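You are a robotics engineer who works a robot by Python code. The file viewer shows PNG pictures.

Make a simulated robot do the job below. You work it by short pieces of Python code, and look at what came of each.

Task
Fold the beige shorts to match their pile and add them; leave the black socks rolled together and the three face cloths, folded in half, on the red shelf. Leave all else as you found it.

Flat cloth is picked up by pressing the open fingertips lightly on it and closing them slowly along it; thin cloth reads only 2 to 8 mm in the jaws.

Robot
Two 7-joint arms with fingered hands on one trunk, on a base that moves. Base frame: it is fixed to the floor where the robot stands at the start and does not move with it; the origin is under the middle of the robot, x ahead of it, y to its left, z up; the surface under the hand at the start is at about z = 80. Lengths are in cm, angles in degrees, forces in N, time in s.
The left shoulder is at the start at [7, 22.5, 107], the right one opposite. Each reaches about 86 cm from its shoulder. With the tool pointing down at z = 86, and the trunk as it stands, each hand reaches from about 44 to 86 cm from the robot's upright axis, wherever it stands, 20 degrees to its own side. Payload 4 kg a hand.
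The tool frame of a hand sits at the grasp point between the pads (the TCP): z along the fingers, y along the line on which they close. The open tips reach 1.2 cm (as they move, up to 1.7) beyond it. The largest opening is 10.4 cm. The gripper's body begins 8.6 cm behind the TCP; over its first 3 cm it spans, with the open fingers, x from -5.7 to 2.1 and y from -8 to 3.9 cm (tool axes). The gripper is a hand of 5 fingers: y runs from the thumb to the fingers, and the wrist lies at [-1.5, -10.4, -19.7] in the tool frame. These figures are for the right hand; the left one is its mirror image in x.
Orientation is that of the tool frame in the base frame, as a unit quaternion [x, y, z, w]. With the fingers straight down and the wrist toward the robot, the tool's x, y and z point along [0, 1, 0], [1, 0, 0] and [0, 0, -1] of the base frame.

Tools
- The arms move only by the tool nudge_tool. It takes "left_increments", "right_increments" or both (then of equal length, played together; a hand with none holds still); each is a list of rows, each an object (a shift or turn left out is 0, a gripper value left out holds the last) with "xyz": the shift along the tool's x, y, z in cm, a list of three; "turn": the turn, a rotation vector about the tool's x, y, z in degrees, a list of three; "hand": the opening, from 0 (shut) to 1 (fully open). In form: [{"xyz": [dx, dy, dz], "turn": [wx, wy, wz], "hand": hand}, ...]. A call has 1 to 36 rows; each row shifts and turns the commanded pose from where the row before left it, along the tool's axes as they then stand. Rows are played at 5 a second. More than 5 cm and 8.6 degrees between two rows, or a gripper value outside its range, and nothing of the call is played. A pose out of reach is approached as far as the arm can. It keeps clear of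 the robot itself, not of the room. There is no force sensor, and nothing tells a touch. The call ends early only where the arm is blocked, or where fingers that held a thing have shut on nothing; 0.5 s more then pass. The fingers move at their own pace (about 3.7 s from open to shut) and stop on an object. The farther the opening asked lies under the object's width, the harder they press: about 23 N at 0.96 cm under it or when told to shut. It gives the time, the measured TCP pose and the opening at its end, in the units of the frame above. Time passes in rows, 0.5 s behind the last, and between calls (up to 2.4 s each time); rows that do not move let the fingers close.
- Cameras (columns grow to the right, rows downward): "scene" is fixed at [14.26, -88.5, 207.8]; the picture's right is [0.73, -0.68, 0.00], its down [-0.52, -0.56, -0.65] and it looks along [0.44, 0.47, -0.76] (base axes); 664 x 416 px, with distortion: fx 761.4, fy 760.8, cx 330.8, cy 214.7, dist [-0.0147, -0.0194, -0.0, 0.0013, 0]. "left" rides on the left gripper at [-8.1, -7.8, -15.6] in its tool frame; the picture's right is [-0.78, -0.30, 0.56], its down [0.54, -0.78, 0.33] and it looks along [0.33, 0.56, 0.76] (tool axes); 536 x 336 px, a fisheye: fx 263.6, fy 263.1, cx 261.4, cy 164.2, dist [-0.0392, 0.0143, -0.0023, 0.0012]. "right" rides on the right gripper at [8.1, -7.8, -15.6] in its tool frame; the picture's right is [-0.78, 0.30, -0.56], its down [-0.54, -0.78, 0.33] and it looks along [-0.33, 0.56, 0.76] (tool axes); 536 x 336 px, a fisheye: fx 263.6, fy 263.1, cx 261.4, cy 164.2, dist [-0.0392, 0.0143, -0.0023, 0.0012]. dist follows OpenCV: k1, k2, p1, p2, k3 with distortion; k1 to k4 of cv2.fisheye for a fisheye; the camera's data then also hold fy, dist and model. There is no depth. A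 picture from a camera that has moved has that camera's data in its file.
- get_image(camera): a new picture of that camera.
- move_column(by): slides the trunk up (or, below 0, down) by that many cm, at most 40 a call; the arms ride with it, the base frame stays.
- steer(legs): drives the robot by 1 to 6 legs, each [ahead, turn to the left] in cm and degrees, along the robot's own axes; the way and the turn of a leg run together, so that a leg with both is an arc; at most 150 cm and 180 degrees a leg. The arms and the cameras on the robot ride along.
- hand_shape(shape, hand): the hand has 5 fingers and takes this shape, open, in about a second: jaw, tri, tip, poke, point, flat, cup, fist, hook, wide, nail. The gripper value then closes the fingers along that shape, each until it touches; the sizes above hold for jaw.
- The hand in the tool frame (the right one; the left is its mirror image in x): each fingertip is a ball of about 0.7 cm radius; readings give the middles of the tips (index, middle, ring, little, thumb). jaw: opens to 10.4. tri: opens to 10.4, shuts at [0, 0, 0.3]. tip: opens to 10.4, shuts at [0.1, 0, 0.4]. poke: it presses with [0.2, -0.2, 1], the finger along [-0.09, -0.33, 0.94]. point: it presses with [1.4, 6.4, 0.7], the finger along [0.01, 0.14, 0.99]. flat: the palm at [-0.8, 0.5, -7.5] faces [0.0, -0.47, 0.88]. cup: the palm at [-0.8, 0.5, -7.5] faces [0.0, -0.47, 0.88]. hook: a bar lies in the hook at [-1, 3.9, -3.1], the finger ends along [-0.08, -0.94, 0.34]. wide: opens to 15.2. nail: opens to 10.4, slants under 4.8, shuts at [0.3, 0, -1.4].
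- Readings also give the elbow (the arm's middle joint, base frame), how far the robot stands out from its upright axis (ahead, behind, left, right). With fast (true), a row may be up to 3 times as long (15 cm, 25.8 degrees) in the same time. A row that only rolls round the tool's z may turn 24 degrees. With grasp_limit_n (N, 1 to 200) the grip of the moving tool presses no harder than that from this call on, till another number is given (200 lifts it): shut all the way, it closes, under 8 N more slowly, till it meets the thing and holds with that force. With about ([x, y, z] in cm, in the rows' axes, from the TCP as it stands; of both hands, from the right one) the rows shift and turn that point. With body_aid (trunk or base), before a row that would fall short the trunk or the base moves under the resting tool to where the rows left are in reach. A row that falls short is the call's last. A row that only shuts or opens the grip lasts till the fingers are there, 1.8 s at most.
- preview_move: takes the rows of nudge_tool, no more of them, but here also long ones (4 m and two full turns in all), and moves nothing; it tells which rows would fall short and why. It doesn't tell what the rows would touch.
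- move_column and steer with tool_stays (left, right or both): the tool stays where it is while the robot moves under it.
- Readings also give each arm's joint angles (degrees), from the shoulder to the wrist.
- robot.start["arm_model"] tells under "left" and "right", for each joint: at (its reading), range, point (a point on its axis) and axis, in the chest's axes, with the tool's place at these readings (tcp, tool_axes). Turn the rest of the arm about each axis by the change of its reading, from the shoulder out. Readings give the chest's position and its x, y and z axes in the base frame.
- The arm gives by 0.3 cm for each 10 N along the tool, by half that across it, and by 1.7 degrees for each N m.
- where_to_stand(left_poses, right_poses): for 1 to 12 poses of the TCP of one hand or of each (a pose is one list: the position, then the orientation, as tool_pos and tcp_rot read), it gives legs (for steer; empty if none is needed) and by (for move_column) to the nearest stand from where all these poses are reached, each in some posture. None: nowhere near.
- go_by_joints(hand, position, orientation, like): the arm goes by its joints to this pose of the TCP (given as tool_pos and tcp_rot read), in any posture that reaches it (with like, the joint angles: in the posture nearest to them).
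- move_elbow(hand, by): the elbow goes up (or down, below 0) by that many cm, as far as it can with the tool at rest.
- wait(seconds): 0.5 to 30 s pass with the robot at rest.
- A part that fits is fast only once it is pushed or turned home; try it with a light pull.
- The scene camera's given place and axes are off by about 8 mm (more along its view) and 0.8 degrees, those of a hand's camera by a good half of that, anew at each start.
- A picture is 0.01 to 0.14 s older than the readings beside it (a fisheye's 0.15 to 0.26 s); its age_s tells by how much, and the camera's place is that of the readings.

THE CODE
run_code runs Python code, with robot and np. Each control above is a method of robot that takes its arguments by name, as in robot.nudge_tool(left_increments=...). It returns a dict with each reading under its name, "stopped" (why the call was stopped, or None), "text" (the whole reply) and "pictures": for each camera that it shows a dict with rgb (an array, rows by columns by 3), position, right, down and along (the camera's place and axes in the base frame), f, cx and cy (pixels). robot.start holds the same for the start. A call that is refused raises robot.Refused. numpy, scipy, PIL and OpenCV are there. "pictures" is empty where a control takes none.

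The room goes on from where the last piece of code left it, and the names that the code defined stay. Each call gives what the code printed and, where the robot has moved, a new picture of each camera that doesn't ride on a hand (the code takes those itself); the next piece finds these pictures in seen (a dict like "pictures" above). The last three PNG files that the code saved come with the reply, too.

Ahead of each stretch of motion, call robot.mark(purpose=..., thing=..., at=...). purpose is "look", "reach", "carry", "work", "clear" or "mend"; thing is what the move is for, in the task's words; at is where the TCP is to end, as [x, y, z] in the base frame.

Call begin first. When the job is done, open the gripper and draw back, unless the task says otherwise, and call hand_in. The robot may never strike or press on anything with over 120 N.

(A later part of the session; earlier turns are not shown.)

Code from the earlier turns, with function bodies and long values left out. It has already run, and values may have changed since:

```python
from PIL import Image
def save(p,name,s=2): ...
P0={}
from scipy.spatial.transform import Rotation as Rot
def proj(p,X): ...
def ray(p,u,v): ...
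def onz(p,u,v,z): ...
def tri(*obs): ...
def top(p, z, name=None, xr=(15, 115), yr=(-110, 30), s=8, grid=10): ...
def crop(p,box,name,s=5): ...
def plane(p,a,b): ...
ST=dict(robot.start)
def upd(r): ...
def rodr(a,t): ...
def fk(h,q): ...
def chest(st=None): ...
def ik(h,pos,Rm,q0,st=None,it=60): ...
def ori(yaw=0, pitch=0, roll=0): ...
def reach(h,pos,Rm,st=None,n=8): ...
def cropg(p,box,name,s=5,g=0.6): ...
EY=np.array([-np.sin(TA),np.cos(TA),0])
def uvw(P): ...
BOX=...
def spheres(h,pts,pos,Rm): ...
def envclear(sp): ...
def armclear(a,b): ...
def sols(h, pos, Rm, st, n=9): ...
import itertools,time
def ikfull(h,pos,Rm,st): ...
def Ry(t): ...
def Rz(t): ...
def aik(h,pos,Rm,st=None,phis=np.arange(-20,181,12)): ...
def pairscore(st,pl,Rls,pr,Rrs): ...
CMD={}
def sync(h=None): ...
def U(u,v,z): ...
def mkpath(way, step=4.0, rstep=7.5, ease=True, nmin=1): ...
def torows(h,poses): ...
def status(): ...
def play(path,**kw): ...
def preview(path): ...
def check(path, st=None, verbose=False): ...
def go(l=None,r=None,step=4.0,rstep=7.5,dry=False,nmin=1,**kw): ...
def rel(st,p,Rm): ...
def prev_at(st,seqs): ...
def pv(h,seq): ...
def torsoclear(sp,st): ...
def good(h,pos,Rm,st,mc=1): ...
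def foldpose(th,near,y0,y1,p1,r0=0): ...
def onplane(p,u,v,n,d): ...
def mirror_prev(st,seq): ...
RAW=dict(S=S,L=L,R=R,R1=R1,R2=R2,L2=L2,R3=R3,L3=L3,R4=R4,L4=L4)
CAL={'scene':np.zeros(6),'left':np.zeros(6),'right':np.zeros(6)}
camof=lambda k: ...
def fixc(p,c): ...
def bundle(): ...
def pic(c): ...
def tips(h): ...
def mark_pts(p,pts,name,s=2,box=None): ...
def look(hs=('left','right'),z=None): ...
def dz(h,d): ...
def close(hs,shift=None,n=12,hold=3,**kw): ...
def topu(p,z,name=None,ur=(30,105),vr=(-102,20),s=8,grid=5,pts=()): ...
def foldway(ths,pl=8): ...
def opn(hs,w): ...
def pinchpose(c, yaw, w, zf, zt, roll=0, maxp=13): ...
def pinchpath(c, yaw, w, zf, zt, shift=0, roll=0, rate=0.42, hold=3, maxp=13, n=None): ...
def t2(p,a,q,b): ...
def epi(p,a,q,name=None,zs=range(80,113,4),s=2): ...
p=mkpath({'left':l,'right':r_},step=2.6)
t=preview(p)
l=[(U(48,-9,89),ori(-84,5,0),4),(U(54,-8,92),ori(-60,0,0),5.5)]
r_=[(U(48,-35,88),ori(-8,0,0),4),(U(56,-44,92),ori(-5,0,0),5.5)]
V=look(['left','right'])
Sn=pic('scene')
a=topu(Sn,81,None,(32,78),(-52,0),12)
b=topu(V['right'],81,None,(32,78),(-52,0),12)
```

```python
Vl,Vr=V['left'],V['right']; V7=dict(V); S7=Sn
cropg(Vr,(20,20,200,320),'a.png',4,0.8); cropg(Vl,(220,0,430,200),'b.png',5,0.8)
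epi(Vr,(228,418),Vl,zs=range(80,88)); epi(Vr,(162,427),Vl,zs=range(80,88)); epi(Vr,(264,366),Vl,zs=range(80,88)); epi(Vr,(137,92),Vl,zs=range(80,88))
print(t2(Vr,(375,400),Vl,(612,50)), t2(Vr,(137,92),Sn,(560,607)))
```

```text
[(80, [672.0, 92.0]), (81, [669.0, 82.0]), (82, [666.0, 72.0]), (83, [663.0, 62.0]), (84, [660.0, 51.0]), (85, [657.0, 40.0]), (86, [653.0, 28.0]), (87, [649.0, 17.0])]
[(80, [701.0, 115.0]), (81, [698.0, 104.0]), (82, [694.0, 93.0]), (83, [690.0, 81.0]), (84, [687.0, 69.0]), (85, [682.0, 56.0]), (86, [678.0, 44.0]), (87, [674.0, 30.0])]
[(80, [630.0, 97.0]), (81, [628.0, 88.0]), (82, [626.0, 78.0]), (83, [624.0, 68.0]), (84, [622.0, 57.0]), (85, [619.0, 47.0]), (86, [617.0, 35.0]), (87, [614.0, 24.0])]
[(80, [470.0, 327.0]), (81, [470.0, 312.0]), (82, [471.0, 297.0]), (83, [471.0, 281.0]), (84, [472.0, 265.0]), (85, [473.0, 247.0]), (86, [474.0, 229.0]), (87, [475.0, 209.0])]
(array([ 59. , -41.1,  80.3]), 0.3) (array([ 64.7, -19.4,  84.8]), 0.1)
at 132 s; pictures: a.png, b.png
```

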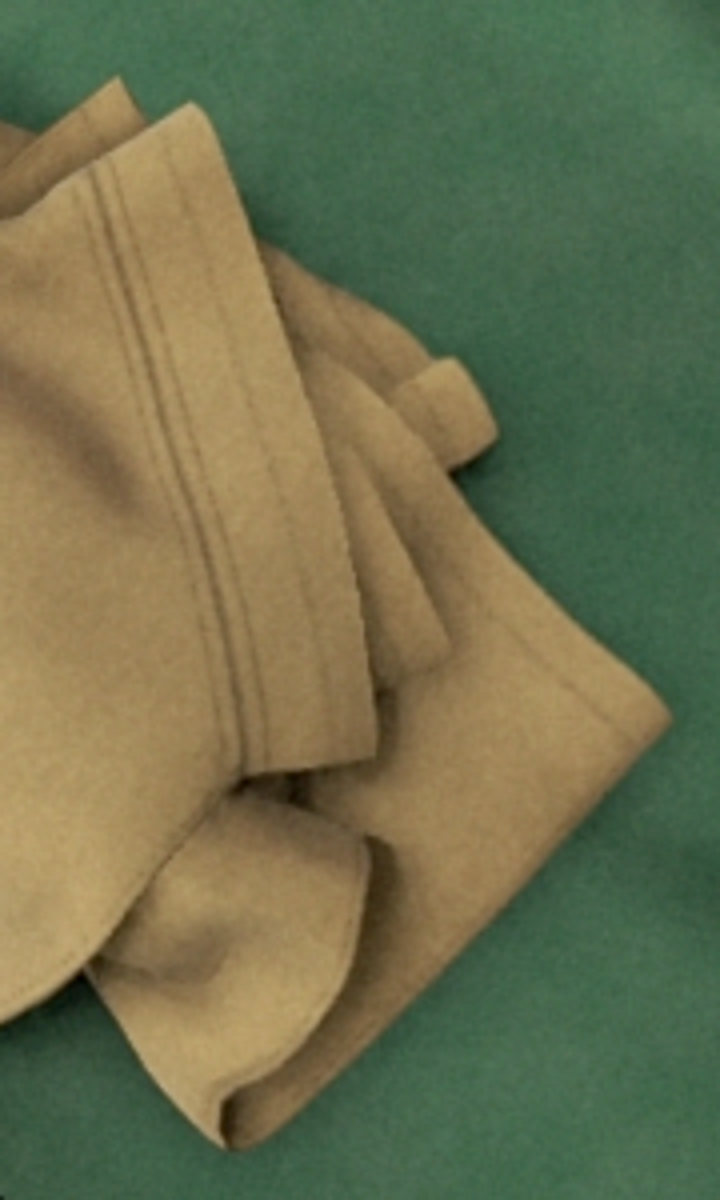

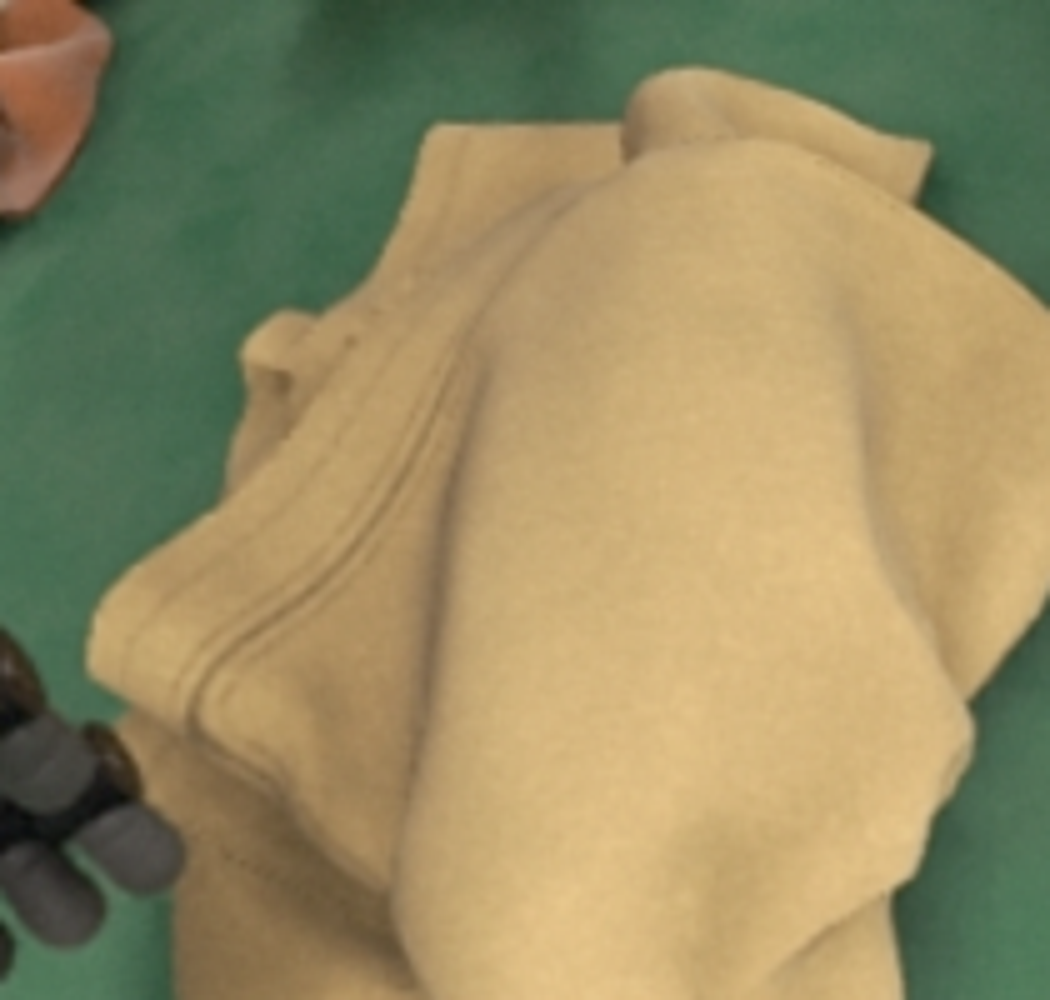

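```python
def edge3d(p,pts,q,poly,z0=79,z1=100):
    poly=np.array(poly,float); dense=np.vstack([np.linspace(poly[i],poly[i+1],40) for i in range(len(poly)-1)]); out=[]
    for a in pts:
        zs=np.arange(z0,z1,0.1); X=np.array([onz(p,a[0]/2-.25,a[1]/2-.25,z) for z in zs]); uv=(proj(q,X)+.25)*2
        d=np.linalg.norm(uv[:,None]-dense[None],axis=2).min(1); i=d.argmin(); out.append(X[i]); print(a,uvw(X[i]).round(1),round(d[i],1))
    return out
_=edge3d(Vr,[(143,100),(160,145),(185,210),(205,275),(220,345),(228,415)],Vl,[(480,240),(528,204),(560,168),(600,124),(640,88),(668,74)])
print(); _=edge3d(Vr,[(85,125),(105,190),(125,250),(148,330)],Vl,[(515,290),(525,262),(570,225),(610,180),(630,135)])
print(t2(Vr,(100,79),Sn,(534,590)), t2(Vr,(289,258),Vl,(552,126)))
```

```text
(143, 100) [ 64.5 -20.3  84.8] 1.3
(160, 145) [ 63.5 -22.7  83.4] 0.6
(185, 210) [ 61.6 -26.3  82.2] 0.4
(205, 275) [ 59.1 -29.6  82.1] 0.7
(220, 345) [ 56.3 -32.3  82.1] 0.6
(228, 415) [ 53.5 -34.4  81.8] 0.5

(85, 125) [ 62.1 -17.4  83.1] 0.3
(105, 190) [ 59.8 -21.5  82.5] 0.6
(125, 250) [ 57.9 -24.7  81.7] 0.6
(148, 330) [ 54.9 -28.6  82.3] 11.9
(array([ 64.3, -16.2,  84.5]), 0.28) (array([ 63.4, -32.9,  80.8]), 0.14)
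at 132 s; pictures: none, as the robot has not moved
```

```python
robot.mark(purpose='mend',thing='beige shorts',at=U(62.5,-21.7,82.3).round(1).tolist())
s0,pp=pinchpath(U(62.5,-21.9,0),-40,5.4,81.7,82.3,shift=-1.5,maxp=8)
l=[(U(61,-19,90),ori(-42,-3,0),5.4),(s0[0]+[0,0,3.5],s0[1],5.4),(s0[0],s0[1],5.4)]
p=mkpath({'left':l},step=2.5); t=preview(p); print(check(p),t[:100])
play(p); status(); V=look()
```

```text
(11, {'left': (5.0, 'table', 10), 'right': (14.8, 'table', 0), 'arms': (7.1, 7)}, {'left': [48.0, 11.0, 109.0], 'right': [33.0, -77.0, 116.0]}) every row is in reach
left fingertips at the last pose, as now bent (base frame): [[63.4, -27.9, 81.
left [ 61.27 -25.25  82.37] err [ 0.02 -0.06  0.01] 0.1 w 5.42 elbow [48.1, 11.3, 109.0] q [40.0, 53.0, -74.0, 116.0, 29.0, -56.0, 48.0]
right [ 53.51 -46.96  92.11] err [-0.07 -0.04  0.11] 0.4 w 5.5 elbow [33.1, -76.7, 116.49] q [73.0, 37.0, -99.0, 126.0, 30.0, -78.0, 86.0]
base [13.01, -27.86, -17.5] chest [13.58, -27.87, 125.02] t 134.4
at 135 s; pictures: scene, a.png, b.png
```

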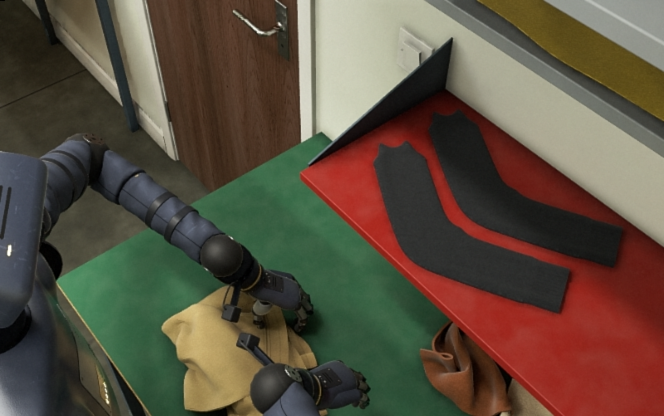

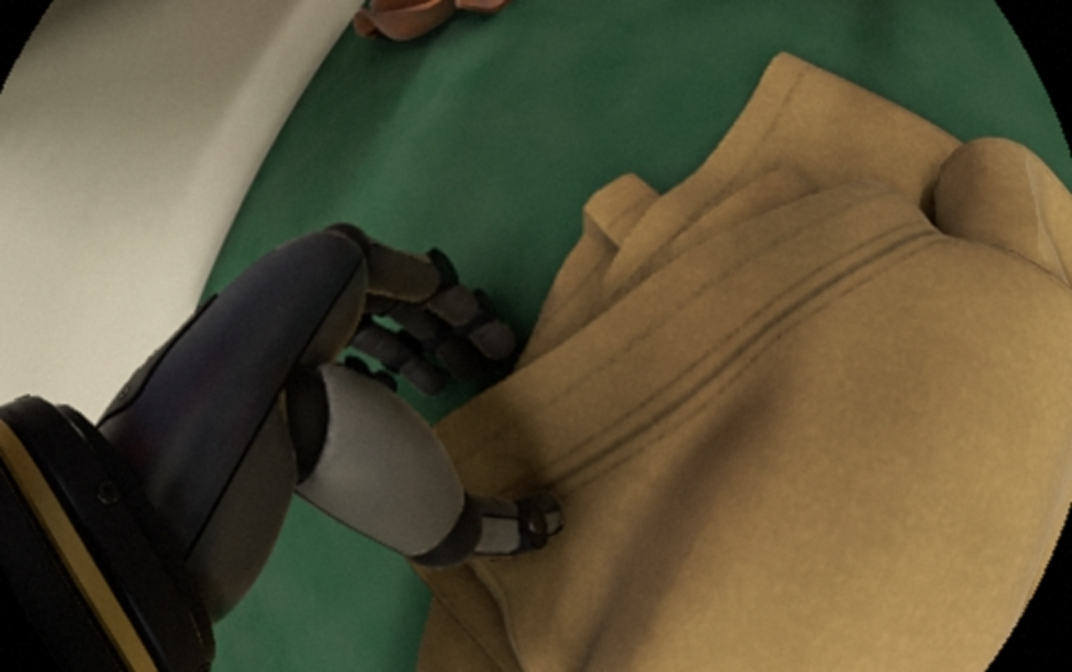

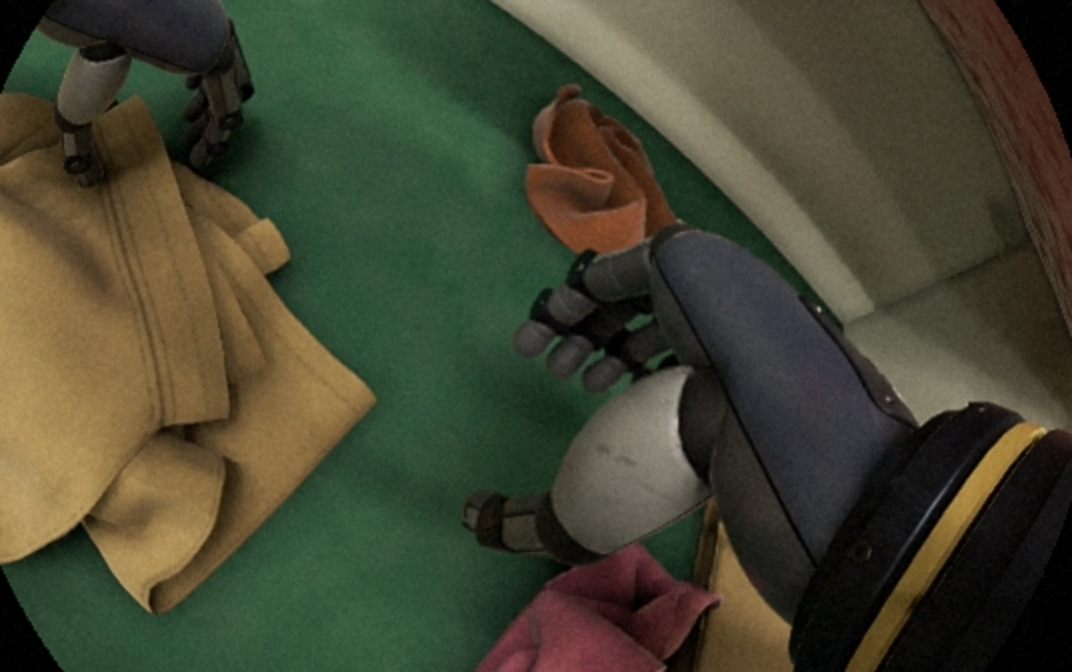

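```python
play({'left':pp}); status(); V=look()
```

```text
left [ 60.13 -24.21  82.36] err [0.03 0.02 0.15] 0.2 w 0.78 elbow [48.2, 11.4, 109.4] q [41.0, 54.0, -74.0, 117.0, 32.0, -60.0, 47.0]
right [ 53.5  -46.97  92.1 ] err [-0.08 -0.05  0.1 ] 0.4 w 5.5 elbow [33.1, -76.7, 116.49] q [73.0, 37.0, -99.0, 126.0, 30.0, -78.0, 86.0]
base [13.01, -27.86, -17.5] chest [13.57, -27.89, 125.02] t 138.6
at 139 s; pictures: scene, a.png, b.png
```

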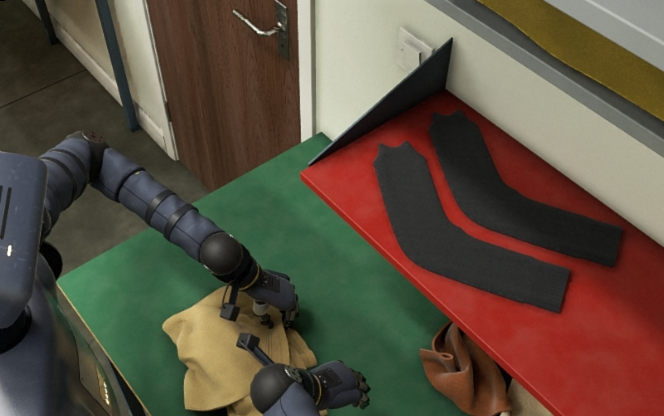

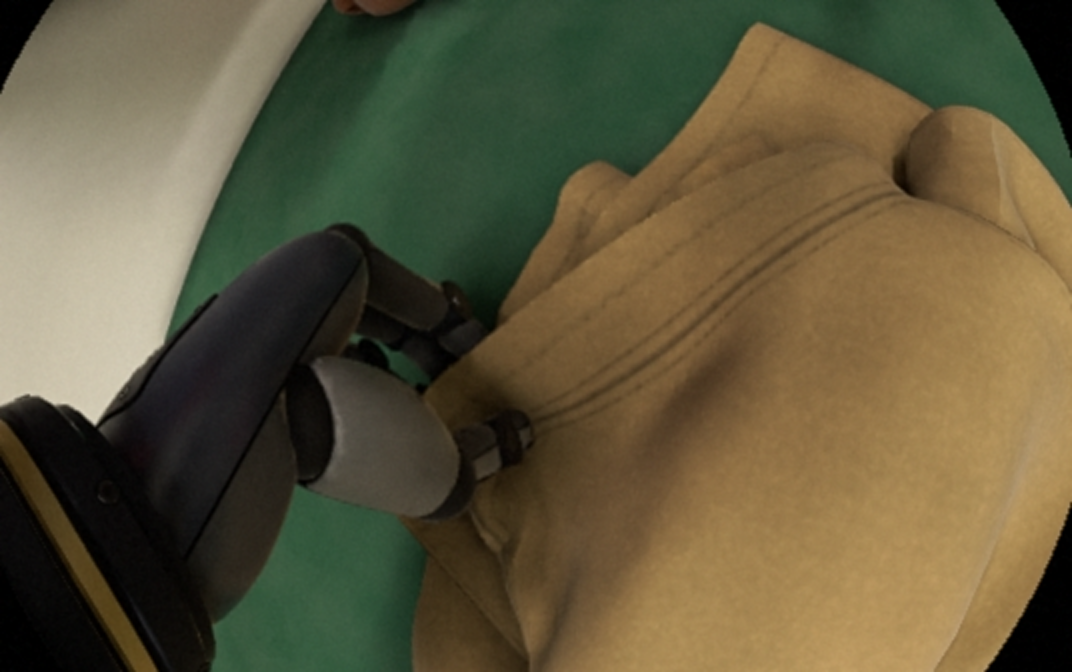

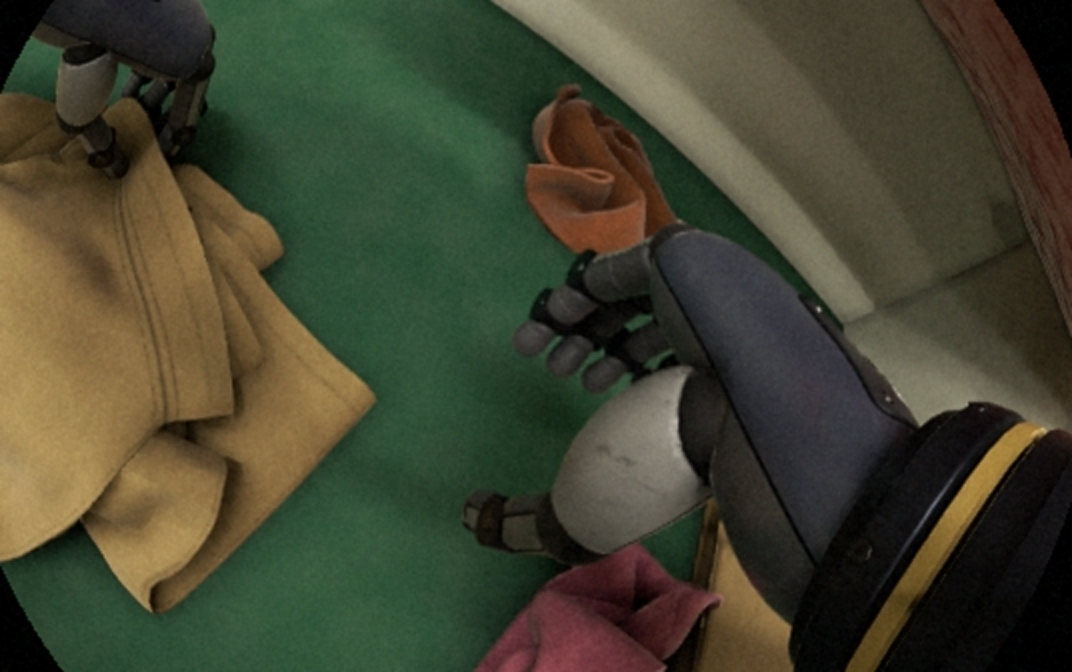

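```python
l=[(U(62,-18.5,90),ori(-32,0,-4),0),(U(62.5,-16,99),ori(-20,10,-10),0)]
p=mkpath({'left':l},step=2.0); t=preview(p); print(check(p),t[:100])
if t.startswith('every'):
    play(p); status(); V=look()
```

```text
(10, {'left': (5.5, 'table', 0), 'right': (14.8, 'table', 0), 'arms': (8.5, 1)}, {'left': [43.0, 20.0, 119.0], 'right': [33.0, -77.0, 116.0]}) every row is in reach
left fingertips at the last pose, as now bent (base frame): [[62.5, -20.4, 99.
left [ 61.47 -19.3   99.01] err [-0.09  0.    0.01] 0.2 w 0.55 elbow [42.7, 19.9, 118.8] q [40.0, 77.0, -59.0, 141.0, 29.0, -58.0, 75.0]
right [ 53.52 -46.96  92.1 ] err [-0.06 -0.04  0.1 ] 0.4 w 5.5 elbow [33.1, -76.7, 116.49] q [73.0, 37.0, -99.0, 126.0, 30.0, -78.0, 86.0]
base [13.01, -27.86, -17.5] chest [13.6, -27.87, 124.95] t 141.3
at 142 s; pictures: scene, a.png, b.png
```

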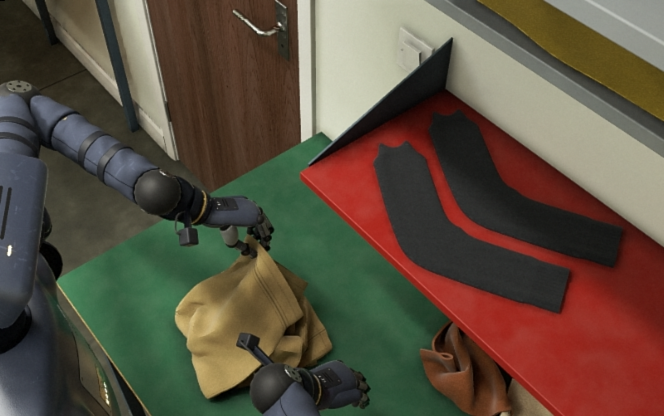

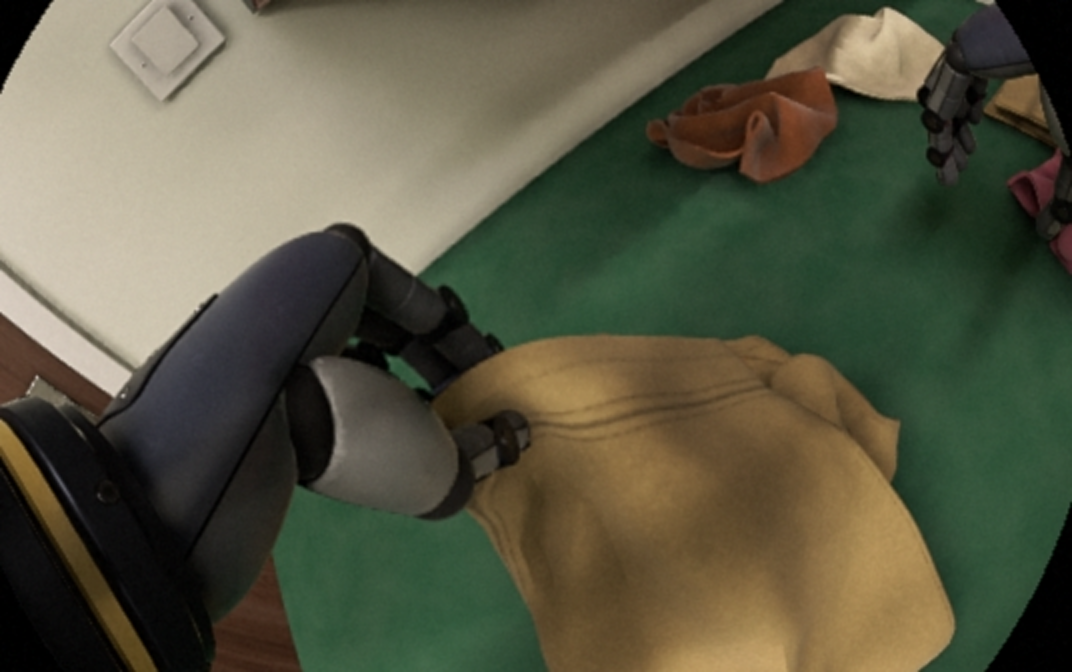

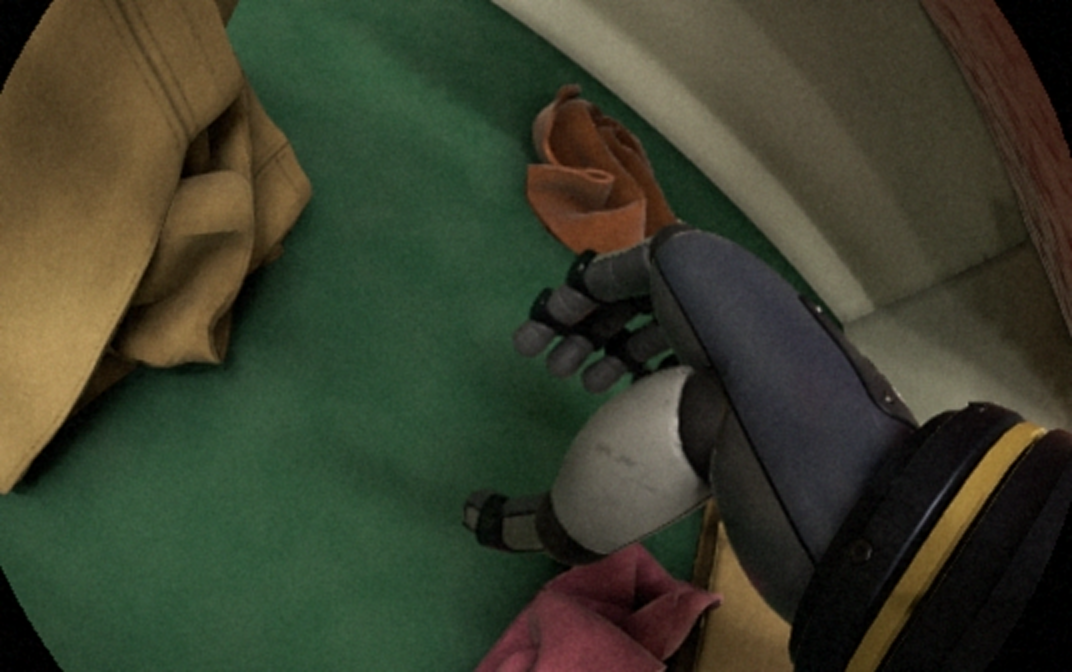

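```python
Sn=pic('scene'); cropg(Sn,(165,200,345,410),'a.png',5,0.8); cropg(V['right'],(0,0,170,250),'b.png',4,0.7)
```

```text
at 142 s; pictures: a.png, b.png
```

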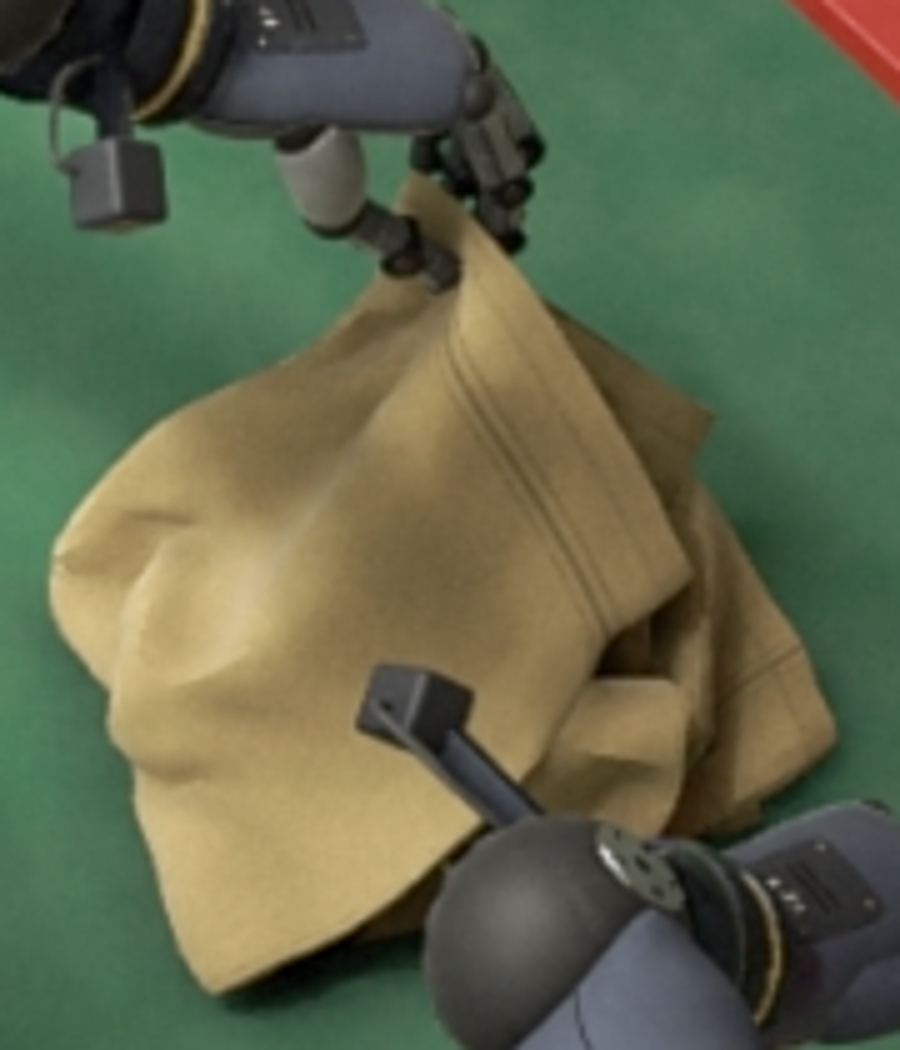

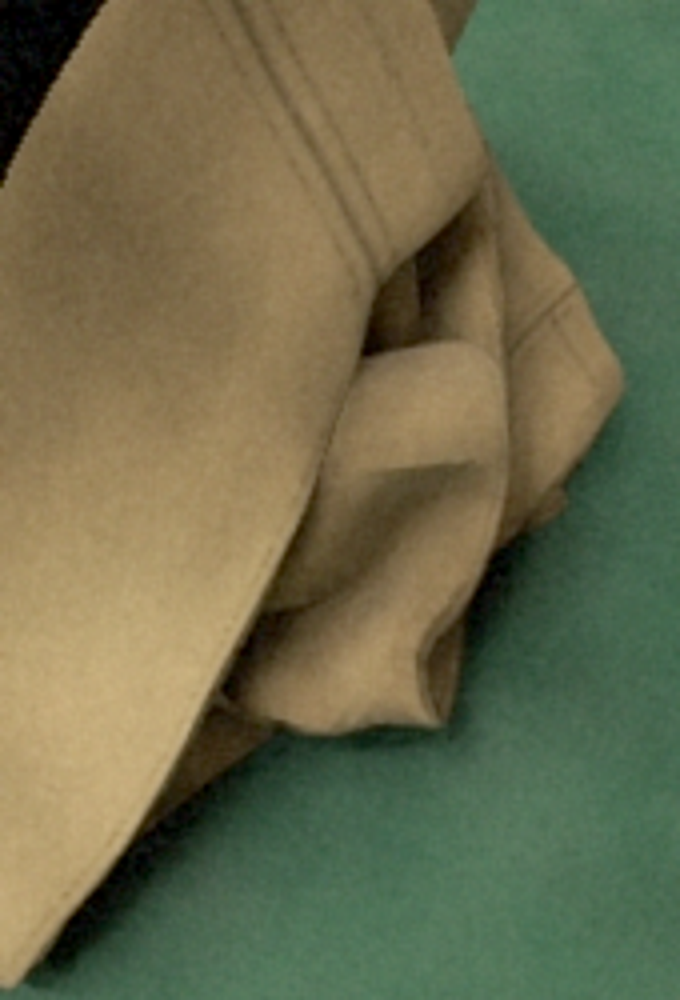

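```python
Vl,Vr=V['left'],V['right']
A_top=tri((Sn,303,315.2),(Vr,121,38),(Vl,362,170)); A_seam=tri((Sn,286.2,327),(Vr,94,71),(Vl,384,194)); print(uvw(A_top[0]),A_top[1],uvw(A_seam[0]),A_seam[1])
F=onz(Sn,165+415/5,200+172/5,101); print('fold top ~',uvw(F))
for z in range(82,102,2):
    X=onz(Sn,307.4,282.4,z); print(z,uvw(X).round(1),round(np.linalg.norm(X-F),1),(proj(Vr,X)*2).round(),(proj(Vl,X)*2).round())
print(np.linalg.norm(A_top[0]-F))
```

```text
[ 64.70137752 -26.49493815  89.6       ] [0.21, 0.41, 0.32] [ 61.18505237 -26.28173067  88.4       ] [0.08, 0.16, 0.12]
fold top ~ [ 63.34763069 -13.00954157 101.        ]
82 [ 73.1 -17.4  82. ] 21.8 [200.  39.] [569. 412.]
84 [ 72.2 -18.5  84. ] 19.9 [207.  30.] [576. 397.]
86 [ 71.4 -19.6  86. ] 18.2 [215.  20.] [584. 380.]
88 [ 70.5 -20.7  88. ] 16.7 [224.   8.] [594. 360.]
90 [ 69.7 -21.8  90. ] 15.5 [235.  -5.] [604. 338.]
92 [ 68.8 -23.   92. ] 14.5 [247. -20.] [616. 313.]
94 [ 67.9 -24.1  94. ] 13.9 [262. -37.] [629. 285.]
96 [ 67.1 -25.2  96. ] 13.7 [281. -57.] [643. 252.]
98 [ 66.2 -26.3  98. ] 13.9 [303. -79.] [660. 214.]
100 [ 65.4 -27.4 100. ] 14.6 [ 331. -106.] [678. 172.]
17.710125674553733
at 142 s; pictures: none, as the robot has not moved
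```

```python
l=[(U(60.5,-21,100),ori(-25,10,-10),0)]
r_=[(U(57,-48,92),ori(-5,0,35),10.4)]
p=mkpath({'left':l,'right':r_},step=2.0); t=preview(p); print(check(p),t[:100])
if t.startswith('every'):
    play(p)
    r=upd(robot.move_column(by=19)); print(r['stopped']); sync(); status(); V=look()
    cropg(pic('scene'),(165,150,385,400),'c.png',4,0.8)
```

```text
(6, {'left': (8.8, 'red', 2), 'right': (12.9, 'table', 5), 'arms': (13.6, 0)}, {'left': [46.0, 17.0, 115.0], 'right': [21.0, -83.0, 117.0]}) every row is in reach
left fingertips at the last pose, as now bent (base frame): [[60.2, -25.2, 99.
STOP stopped in row 5 (right hand): the arm was blocked; the commanded pose is now the measured one ['left', 'right']
time_s: 144.1
left_tool_pos: [60.19, -22.19, 99.49]
left_tcp_rot: [0.831, 0.542, -0.024, 0.123]
left_gripper_width: 0.55
left_shape: jaw
left_fingertips: [[-0.41, 1.32, 0.42], [1.24, 1.02, 0.42], [2.84, 0.59, 0.02], [4.33, 0.73, -1.13], [0.08, -0.29, -0.08]]
left_joint angles: [41.0, 71.7, -59.3, 143.0, 27.8, -62.7, 73.9]
left_elbow: [44.4, 18.3, 116.7]
right_tool_pos: [54.2, -48.35, 90.66]
right_tcp_rot: [0.721, 0.665, 0.138, -0.135]
right_gripper_width: 9.55
right_shape: jaw
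right_fingertips: [[0.6, 5.67, 0.33], [-1.01, 5.61, 0.44], [-2.88, 5.71, 0.07], [-4.28, 5.53, -1.72], [-0.03, -5.68, 0.23]]
right_joint angles: [66.0, 51.4, -96.0, 122.7, 31.4, -46.3, 85.6]
right_elbow: [25.4, -80.9, 115.9]
left joints allow a turn about the tool's z of: [240.0, -10.0]
right joints allow a turn about the tool's z of: [120.0, -50.0]
trunk travel left (down, up): [-74.6, 19.4]
robot x, y, heading: [1
left [ 60.19 -22.19  99.49] err [ 0.89  2.   -0.51] 2.1 w 0.55 elbow [44.4, 18.3, 116.7] q [41.0, 72.0, -59.0, 143.0, 28.0, -63.0, 74.0]
right [ 54.2  -48.35  90.66] err [-0.17  2.61 -1.34] 12.8 w 9.55 elbow [25.4, -80.9, 115.9] q [66.0, 51.0, -96.0, 123.0, 31.0, -46.0, 86.0]
base [13.03, -27.87, -17.5] chest [13.8, -27.8, 125.06] t 144.1
the arm was blocked; the commanded pose is now the measured one
left [ 60.12 -22.21 100.13] err [0. 0. 0.] 0.0 w 0.55 elbow [44.5, 18.3, 117.2] q [41.0, 72.0, -59.0, 143.0, 28.0, -63.0, 74.0]
right [ 54.21 -47.74  90.08] err [0. 0. 0.] 0.0 w 9.55 elbow [25.9, -80.4, 115.4] q [64.0, 50.0, -96.0, 122.0, 29.0, -46.0, 86.0]
base [13.03, -27.87, -17.5] chest [13.62, -27.88, 125.48] t 145.9
at 146 s; pictures: scene, a.png, b.png, c.png
```

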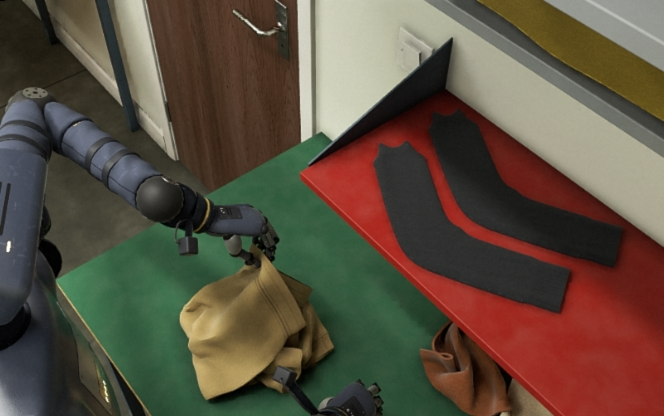

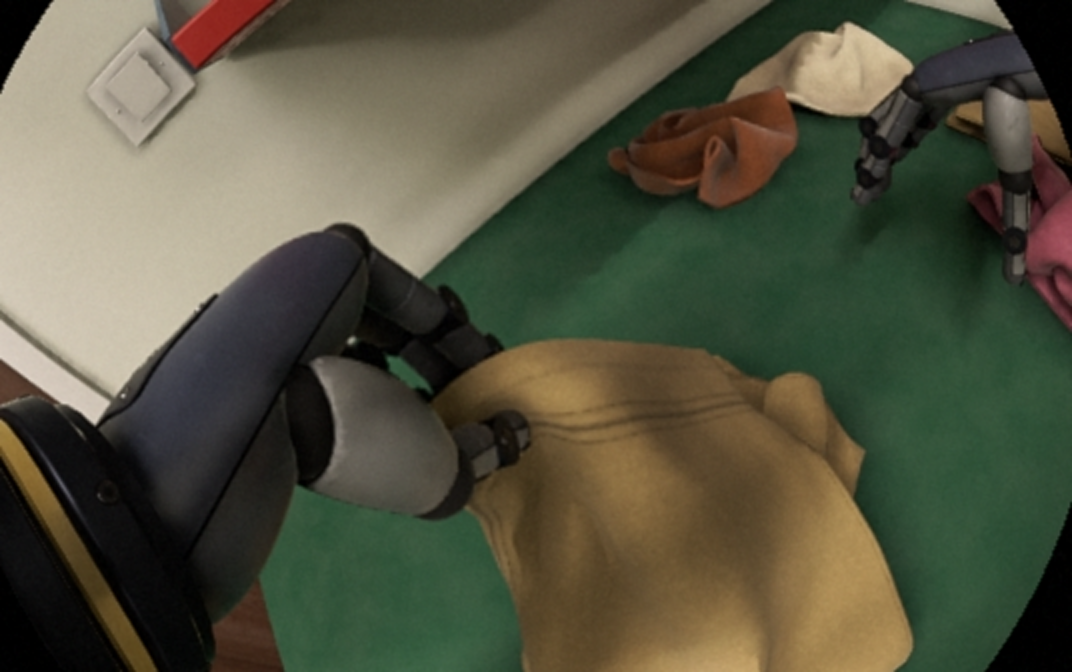

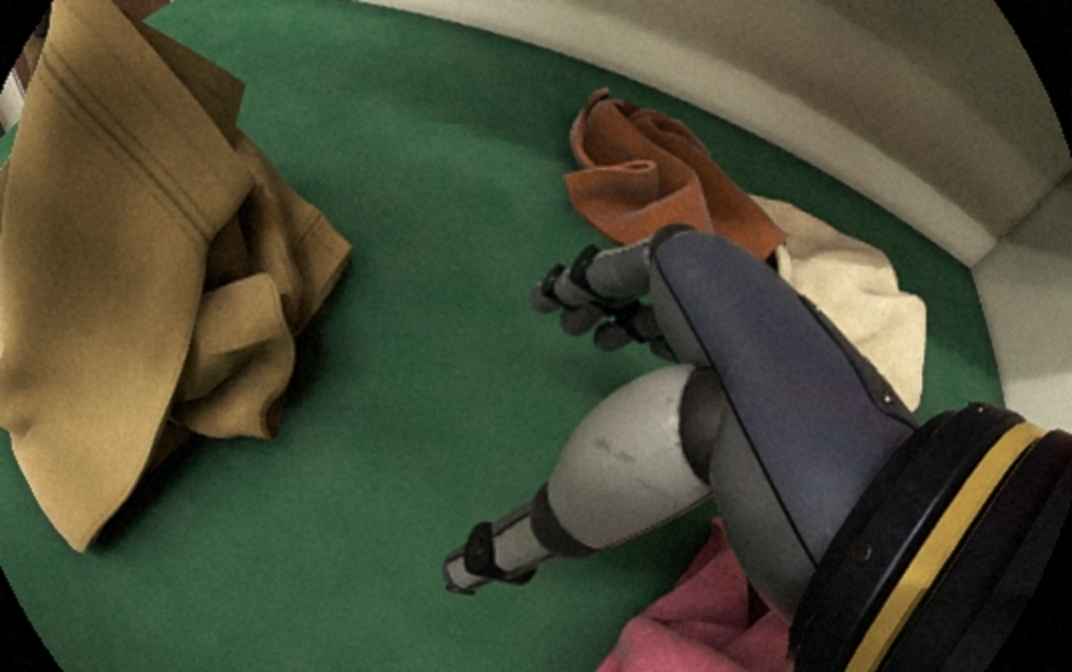

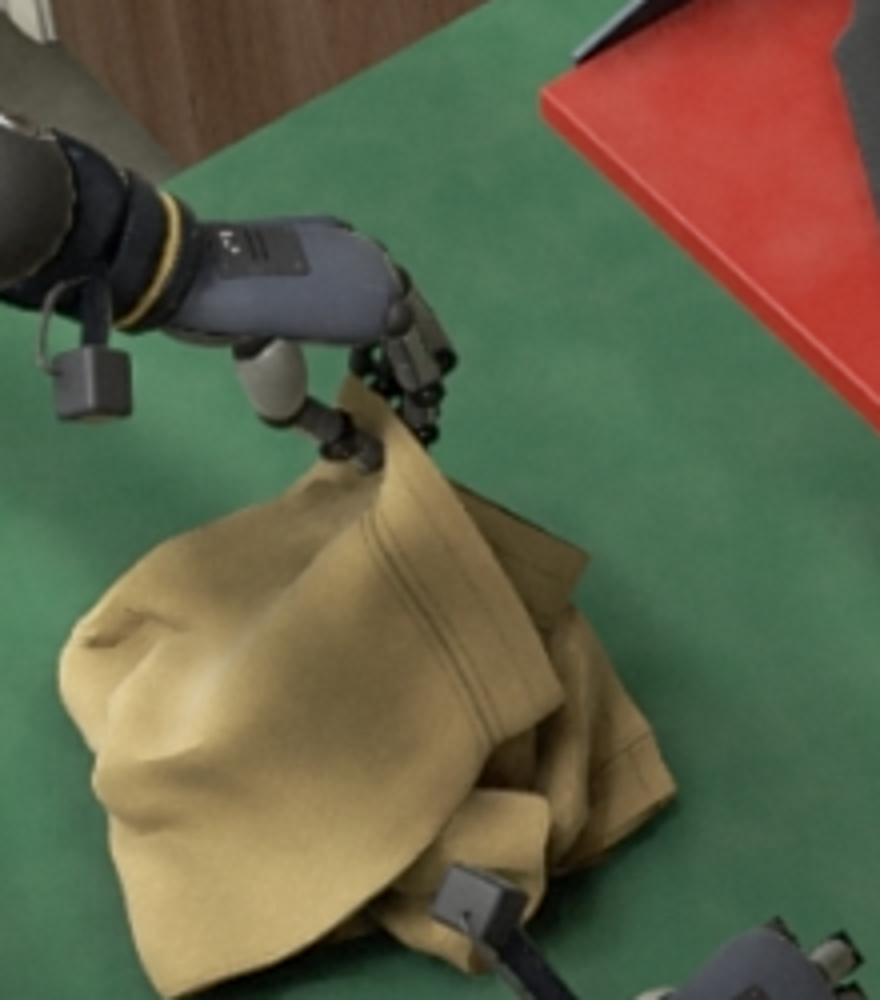

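```python
robot.mark(purpose='mend',thing='beige shorts',at=ST['right_tool_pos'])
r=upd(robot.move_elbow(hand='right',by=-12)); print(r['stopped']); sync(); status()
for k,p in RAW.items():
    print(k,p['position'].round(),[(proj(p,X)).round().tolist() for X in ([22,-86,122],[10,-90,125],[22,-100,140])])
```

```text
None
left [ 60.09 -22.18 100.19] err [0. 0. 0.] 0.0 w 0.55 elbow [44.4, 18.3, 117.3] q [41.0, 72.0, -59.0, 143.0, 28.0, -63.0, 74.0]
right [ 54.16 -47.72  90.11] err [0. 0. 0.] 0.0 w 9.55 elbow [19.6, -75.61, 103.8] q [28.0, 43.0, -53.0, 121.0, 33.0, -61.0, 57.0]
base [13.03, -27.87, -17.5] chest [13.58, -27.85, 125.55] t 147.4
S [ 14. -88. 208.] [[374.0, 753.0], [306.0, 907.0], [533.0, 902.0]]
L [ 50. -10. 146.] [[789.0, 93.0], [856.0, 132.0], [899.0, -26.0]]
R [ 30. -40. 152.] [[349.0, 383.0], [354.0, 435.0], [456.0, 387.0]]
R1 [ 30. -40. 166.] [[300.0, 369.0], [306.0, 416.0], [398.0, 382.0]]
R2 [ 37.  -8. 111.] [[563.0, 394.0], [569.0, 438.0], [618.0, 369.0]]
L2 [ 33.  18. 111.] [[347.0, -200.0], [379.0, -218.0], [317.0, -238.0]]
R3 [ 22. -64. 111.] [[524.0, -25.0], [588.0, 90.0], [572.0, -60.0]]
L3 [ 44. -50. 112.] [[128.0, -117.0], [164.0, -150.0], [45.0, -124.0]]
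R4 [ 50. -19. 111.] [[520.0, 695.0], [509.0, 787.0], [650.0, 690.0]]
L4 [ 35.   2. 112.] [[545.0, -248.0], [609.0, -266.0], [520.0, -330.0]]
L5 [ 32.  17. 100.] [[162.0, -132.0], [185.0, -155.0], [133.0, -150.0]]
R5 [ 73.   3. 101.] [[549.0, 566.0], [544.0, 605.0], [618.0, 546.0]]
at 148 s; pictures: scene
```

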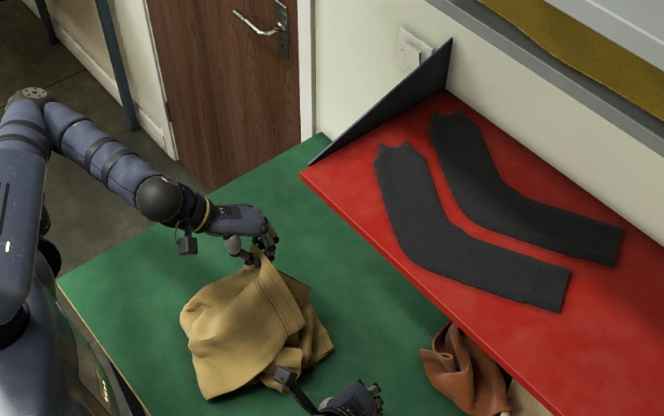

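```python
CAMT={h:dict(pos=np.array([8.1*s,-7.8,-15.6]),right=np.array([-0.78,0.30*s,-0.56*s]),down=np.array([-0.54*s,-0.78,0.33]),along=np.array([-0.33*s,0.56,0.76])) for h,s in(('right',1),('left',-1))}
def vcam(h,p,Rm):
    q=dict(P0[h]); c=CAMT[h]; q['position']=p+Rm@c['pos']
    for k in('right','down','along'): q[k]=Rm@c[k]
    return q
def vis(h,q,X):
    u,v=proj(q,X); 
    if h=='left': u=526-u
    if not(10<u<525 and 8<v<330) or np.hypot(u-261,v-164)>275: return False
    return not (u>255 and v>105+max(0,u-340)*0.6)
best=[]
for yw,pt,rl,x,y in itertools.product([-50,-65,-80,-95],[10,25,40],[-20,0,20],[45,52],[-55,-65,-75]):
    p=np.array([x,y,93.]); Rm=ori(yw,pt,rl); q=vcam('right',p,Rm)
    if all(vis('right',q,np.array(X)) for X in ([22,-86,122],[8,-88,120],[25,-100,135])):
        G=[g for g in good('right',p,Rm,None,3) if g[1][4,2]<108]
        if len(G)>=3: best.append((np.linalg.norm(p-CMD['right'][0])/4+np.degrees(Rot.from_matrix(Rm@CMD['right'][1].T).magnitude())/7.5,yw,pt,rl,x,y,len(G)))
print(sorted(best)[:6])
```

```text
[(np.float64(12.70086394929067), -65, 25, 0, 45, -55, 3), (np.float64(12.7984708500266), -65, 40, 0, 52, -55, 4), (np.float64(13.372334482736076), -80, 40, 20, 52, -55, 4), (np.float64(13.780269507642473), -65, 40, 0, 45, -55, 3), (np.float64(14.354133140351948), -80, 40, 20, 45, -55, 3), (np.float64(15.120288813396911), -95, 40, 20, 52, -55, 3)]
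at 148 s; pictures: none, as the robot has not moved
```

```python
def trace(path,h):
    q=np.array(ST[h+'_joint angles']); out=[]
    for p,Rm,_ in path[h]:
        q,e,pts=ik(h,p,Rm,q); out.append(pts[3].round().tolist())
    return out[::max(1,len(out)//6)]+[out[-1]],q.round()
p=mkpath({'right':[(np.array([48,-60,94.]),ori(-65,35,0),None)]}); t=preview(p); print(check(p),trace(p,'right'),t[:100])
if t.startswith('every'):
    robot.mark(purpose='look',thing='what blocked the right arm',at=[48,-60,94])
    play(p); status(); Vr=pic('right'); cropg(Vr,(0,0,536,336),'a.png',2,0.7)
```

```text
(12, {'left': (8.4, 'red', 0), 'right': (12.2, 'table', 0), 'arms': (15.1, 6)}, {'left': [44.0, 18.0, 117.0], 'right': [17.0, -63.0, 95.0]}) ([[19.0, -75.0, 104.0], [18.0, -74.0, 102.0], [18.0, -73.0, 101.0], [18.0, -71.0, 99.0], [19.0, -69.0, 98.0], [17.0, -64.0, 95.0], [17.0, -63.0, 95.0]], array([  10.,   20.,  -54.,  124.,  -58., -114.,   74.])) every row is in reach
right fingertips at the last pose, as now bent (base frame): [[50.6, -64.2, 97
left [ 60.1  -22.19 100.18] err [ 0.01 -0.01 -0.01] 0.0 w 0.55 elbow [44.4, 18.3, 117.2] q [42.0, 72.0, -59.0, 143.0, 28.0, -63.0, 74.0]
right [ 47.99 -60.04  93.98] err [-0.01 -0.04 -0.02] 0.3 w 9.55 elbow [17.0, -63.4, 94.8] q [11.0, 21.0, -55.0, 124.0, -57.0, -115.0, 75.0]
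base [13.03, -27.87, -17.5] chest [13.6, -27.86, 125.47] t 150.7
at 151 s; pictures: scene, a.png
```

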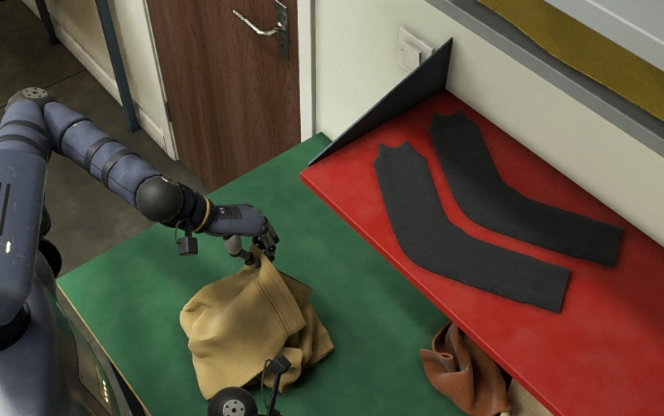

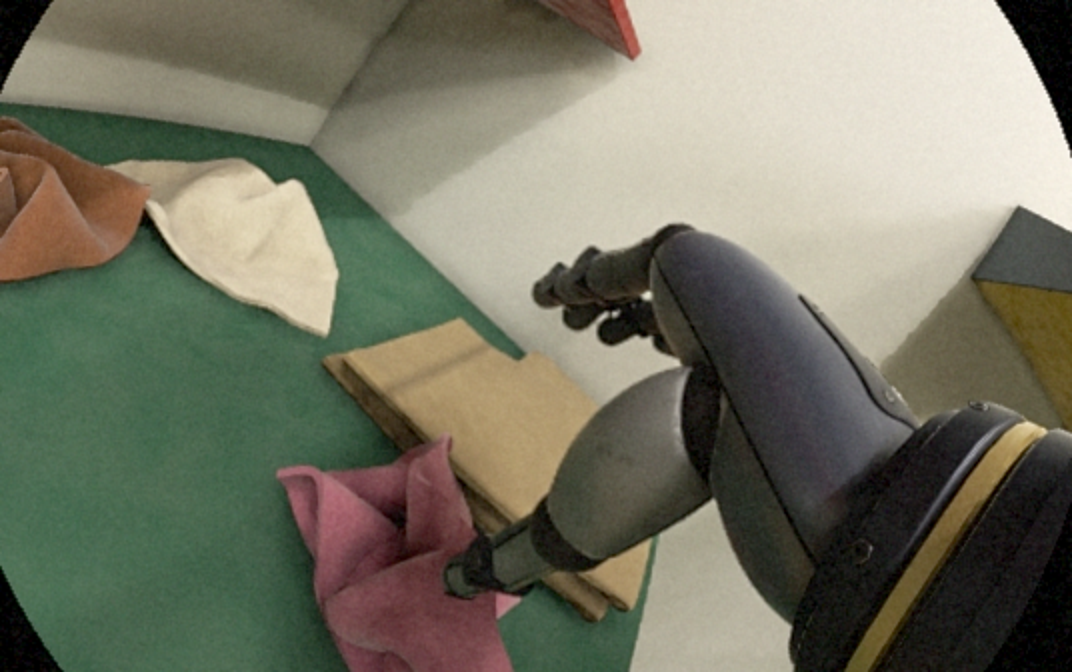

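```python
for uv in [(973,277),(1019,206),(1068,430),(636,57)]:
    print(uv,uvw(onplane(Vr,uv[0]/2,uv[1]/2,EY,-100.4)).round(1))
c0=onplane(Vr,973/2,277/2,EY,-100.4)
print(uvw(onz(Vr,1070/2,293/2,c0[2])).round(1), uvw(np.array([25.4,-80.9,115.9])).round(1))
```

```text
(973, 277) [  20.9 -100.4  126.2]
(1019, 206) [  21.  -100.4  138.8]
(1068, 430) [  -9.6 -100.4  126.1]
(636, 57) [  69.5 -100.4  116.9]
[ 20.8 -80.5 126.2] [ 29.7 -79.4 115.9]
at 151 s; pictures: none, as the robot has not moved
```

```python
BOX['sideshelf']=([-90,-101,125.5],[21.5,-64,200])
_sph=spheres
def spheres(h,pts,pos,Rm):
    s=_sph(h,pts,pos,Rm); s[:3,3]=7.0; s[3:5,3]=6.2; return s
def safe(way,step=4.0,rstep=7.5,mc=2.0,ma=2.0,nmin=1,**kw):
    p=mkpath(way,step,rstep,nmin=nmin); c=check(p); t=preview(p); print(c)
    if not t.startswith('every'): print('NOT PLAYED',t[:400]); return False
    if min(c[1]['left'][0],c[1]['right'][0])<mc or c[1]['arms'][0]<ma: print('NOT PLAYED: tight'); return False
    ok=play(p,**kw); status(); return ok
a=top(fixc(RAW['L5'],CAL['left']),0,None,xr=(-80,50),yr=(-105,40),s=4); b=top(fixc(RAW['L3'],CAL['left']),0,None,xr=(-80,50),yr=(-105,40),s=4)
Image.fromarray((255*(np.hstack([a,b])/255.)**0.7).astype(np.uint8)).save('a.png')
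```

```text
at 151 s; pictures: a.png
```

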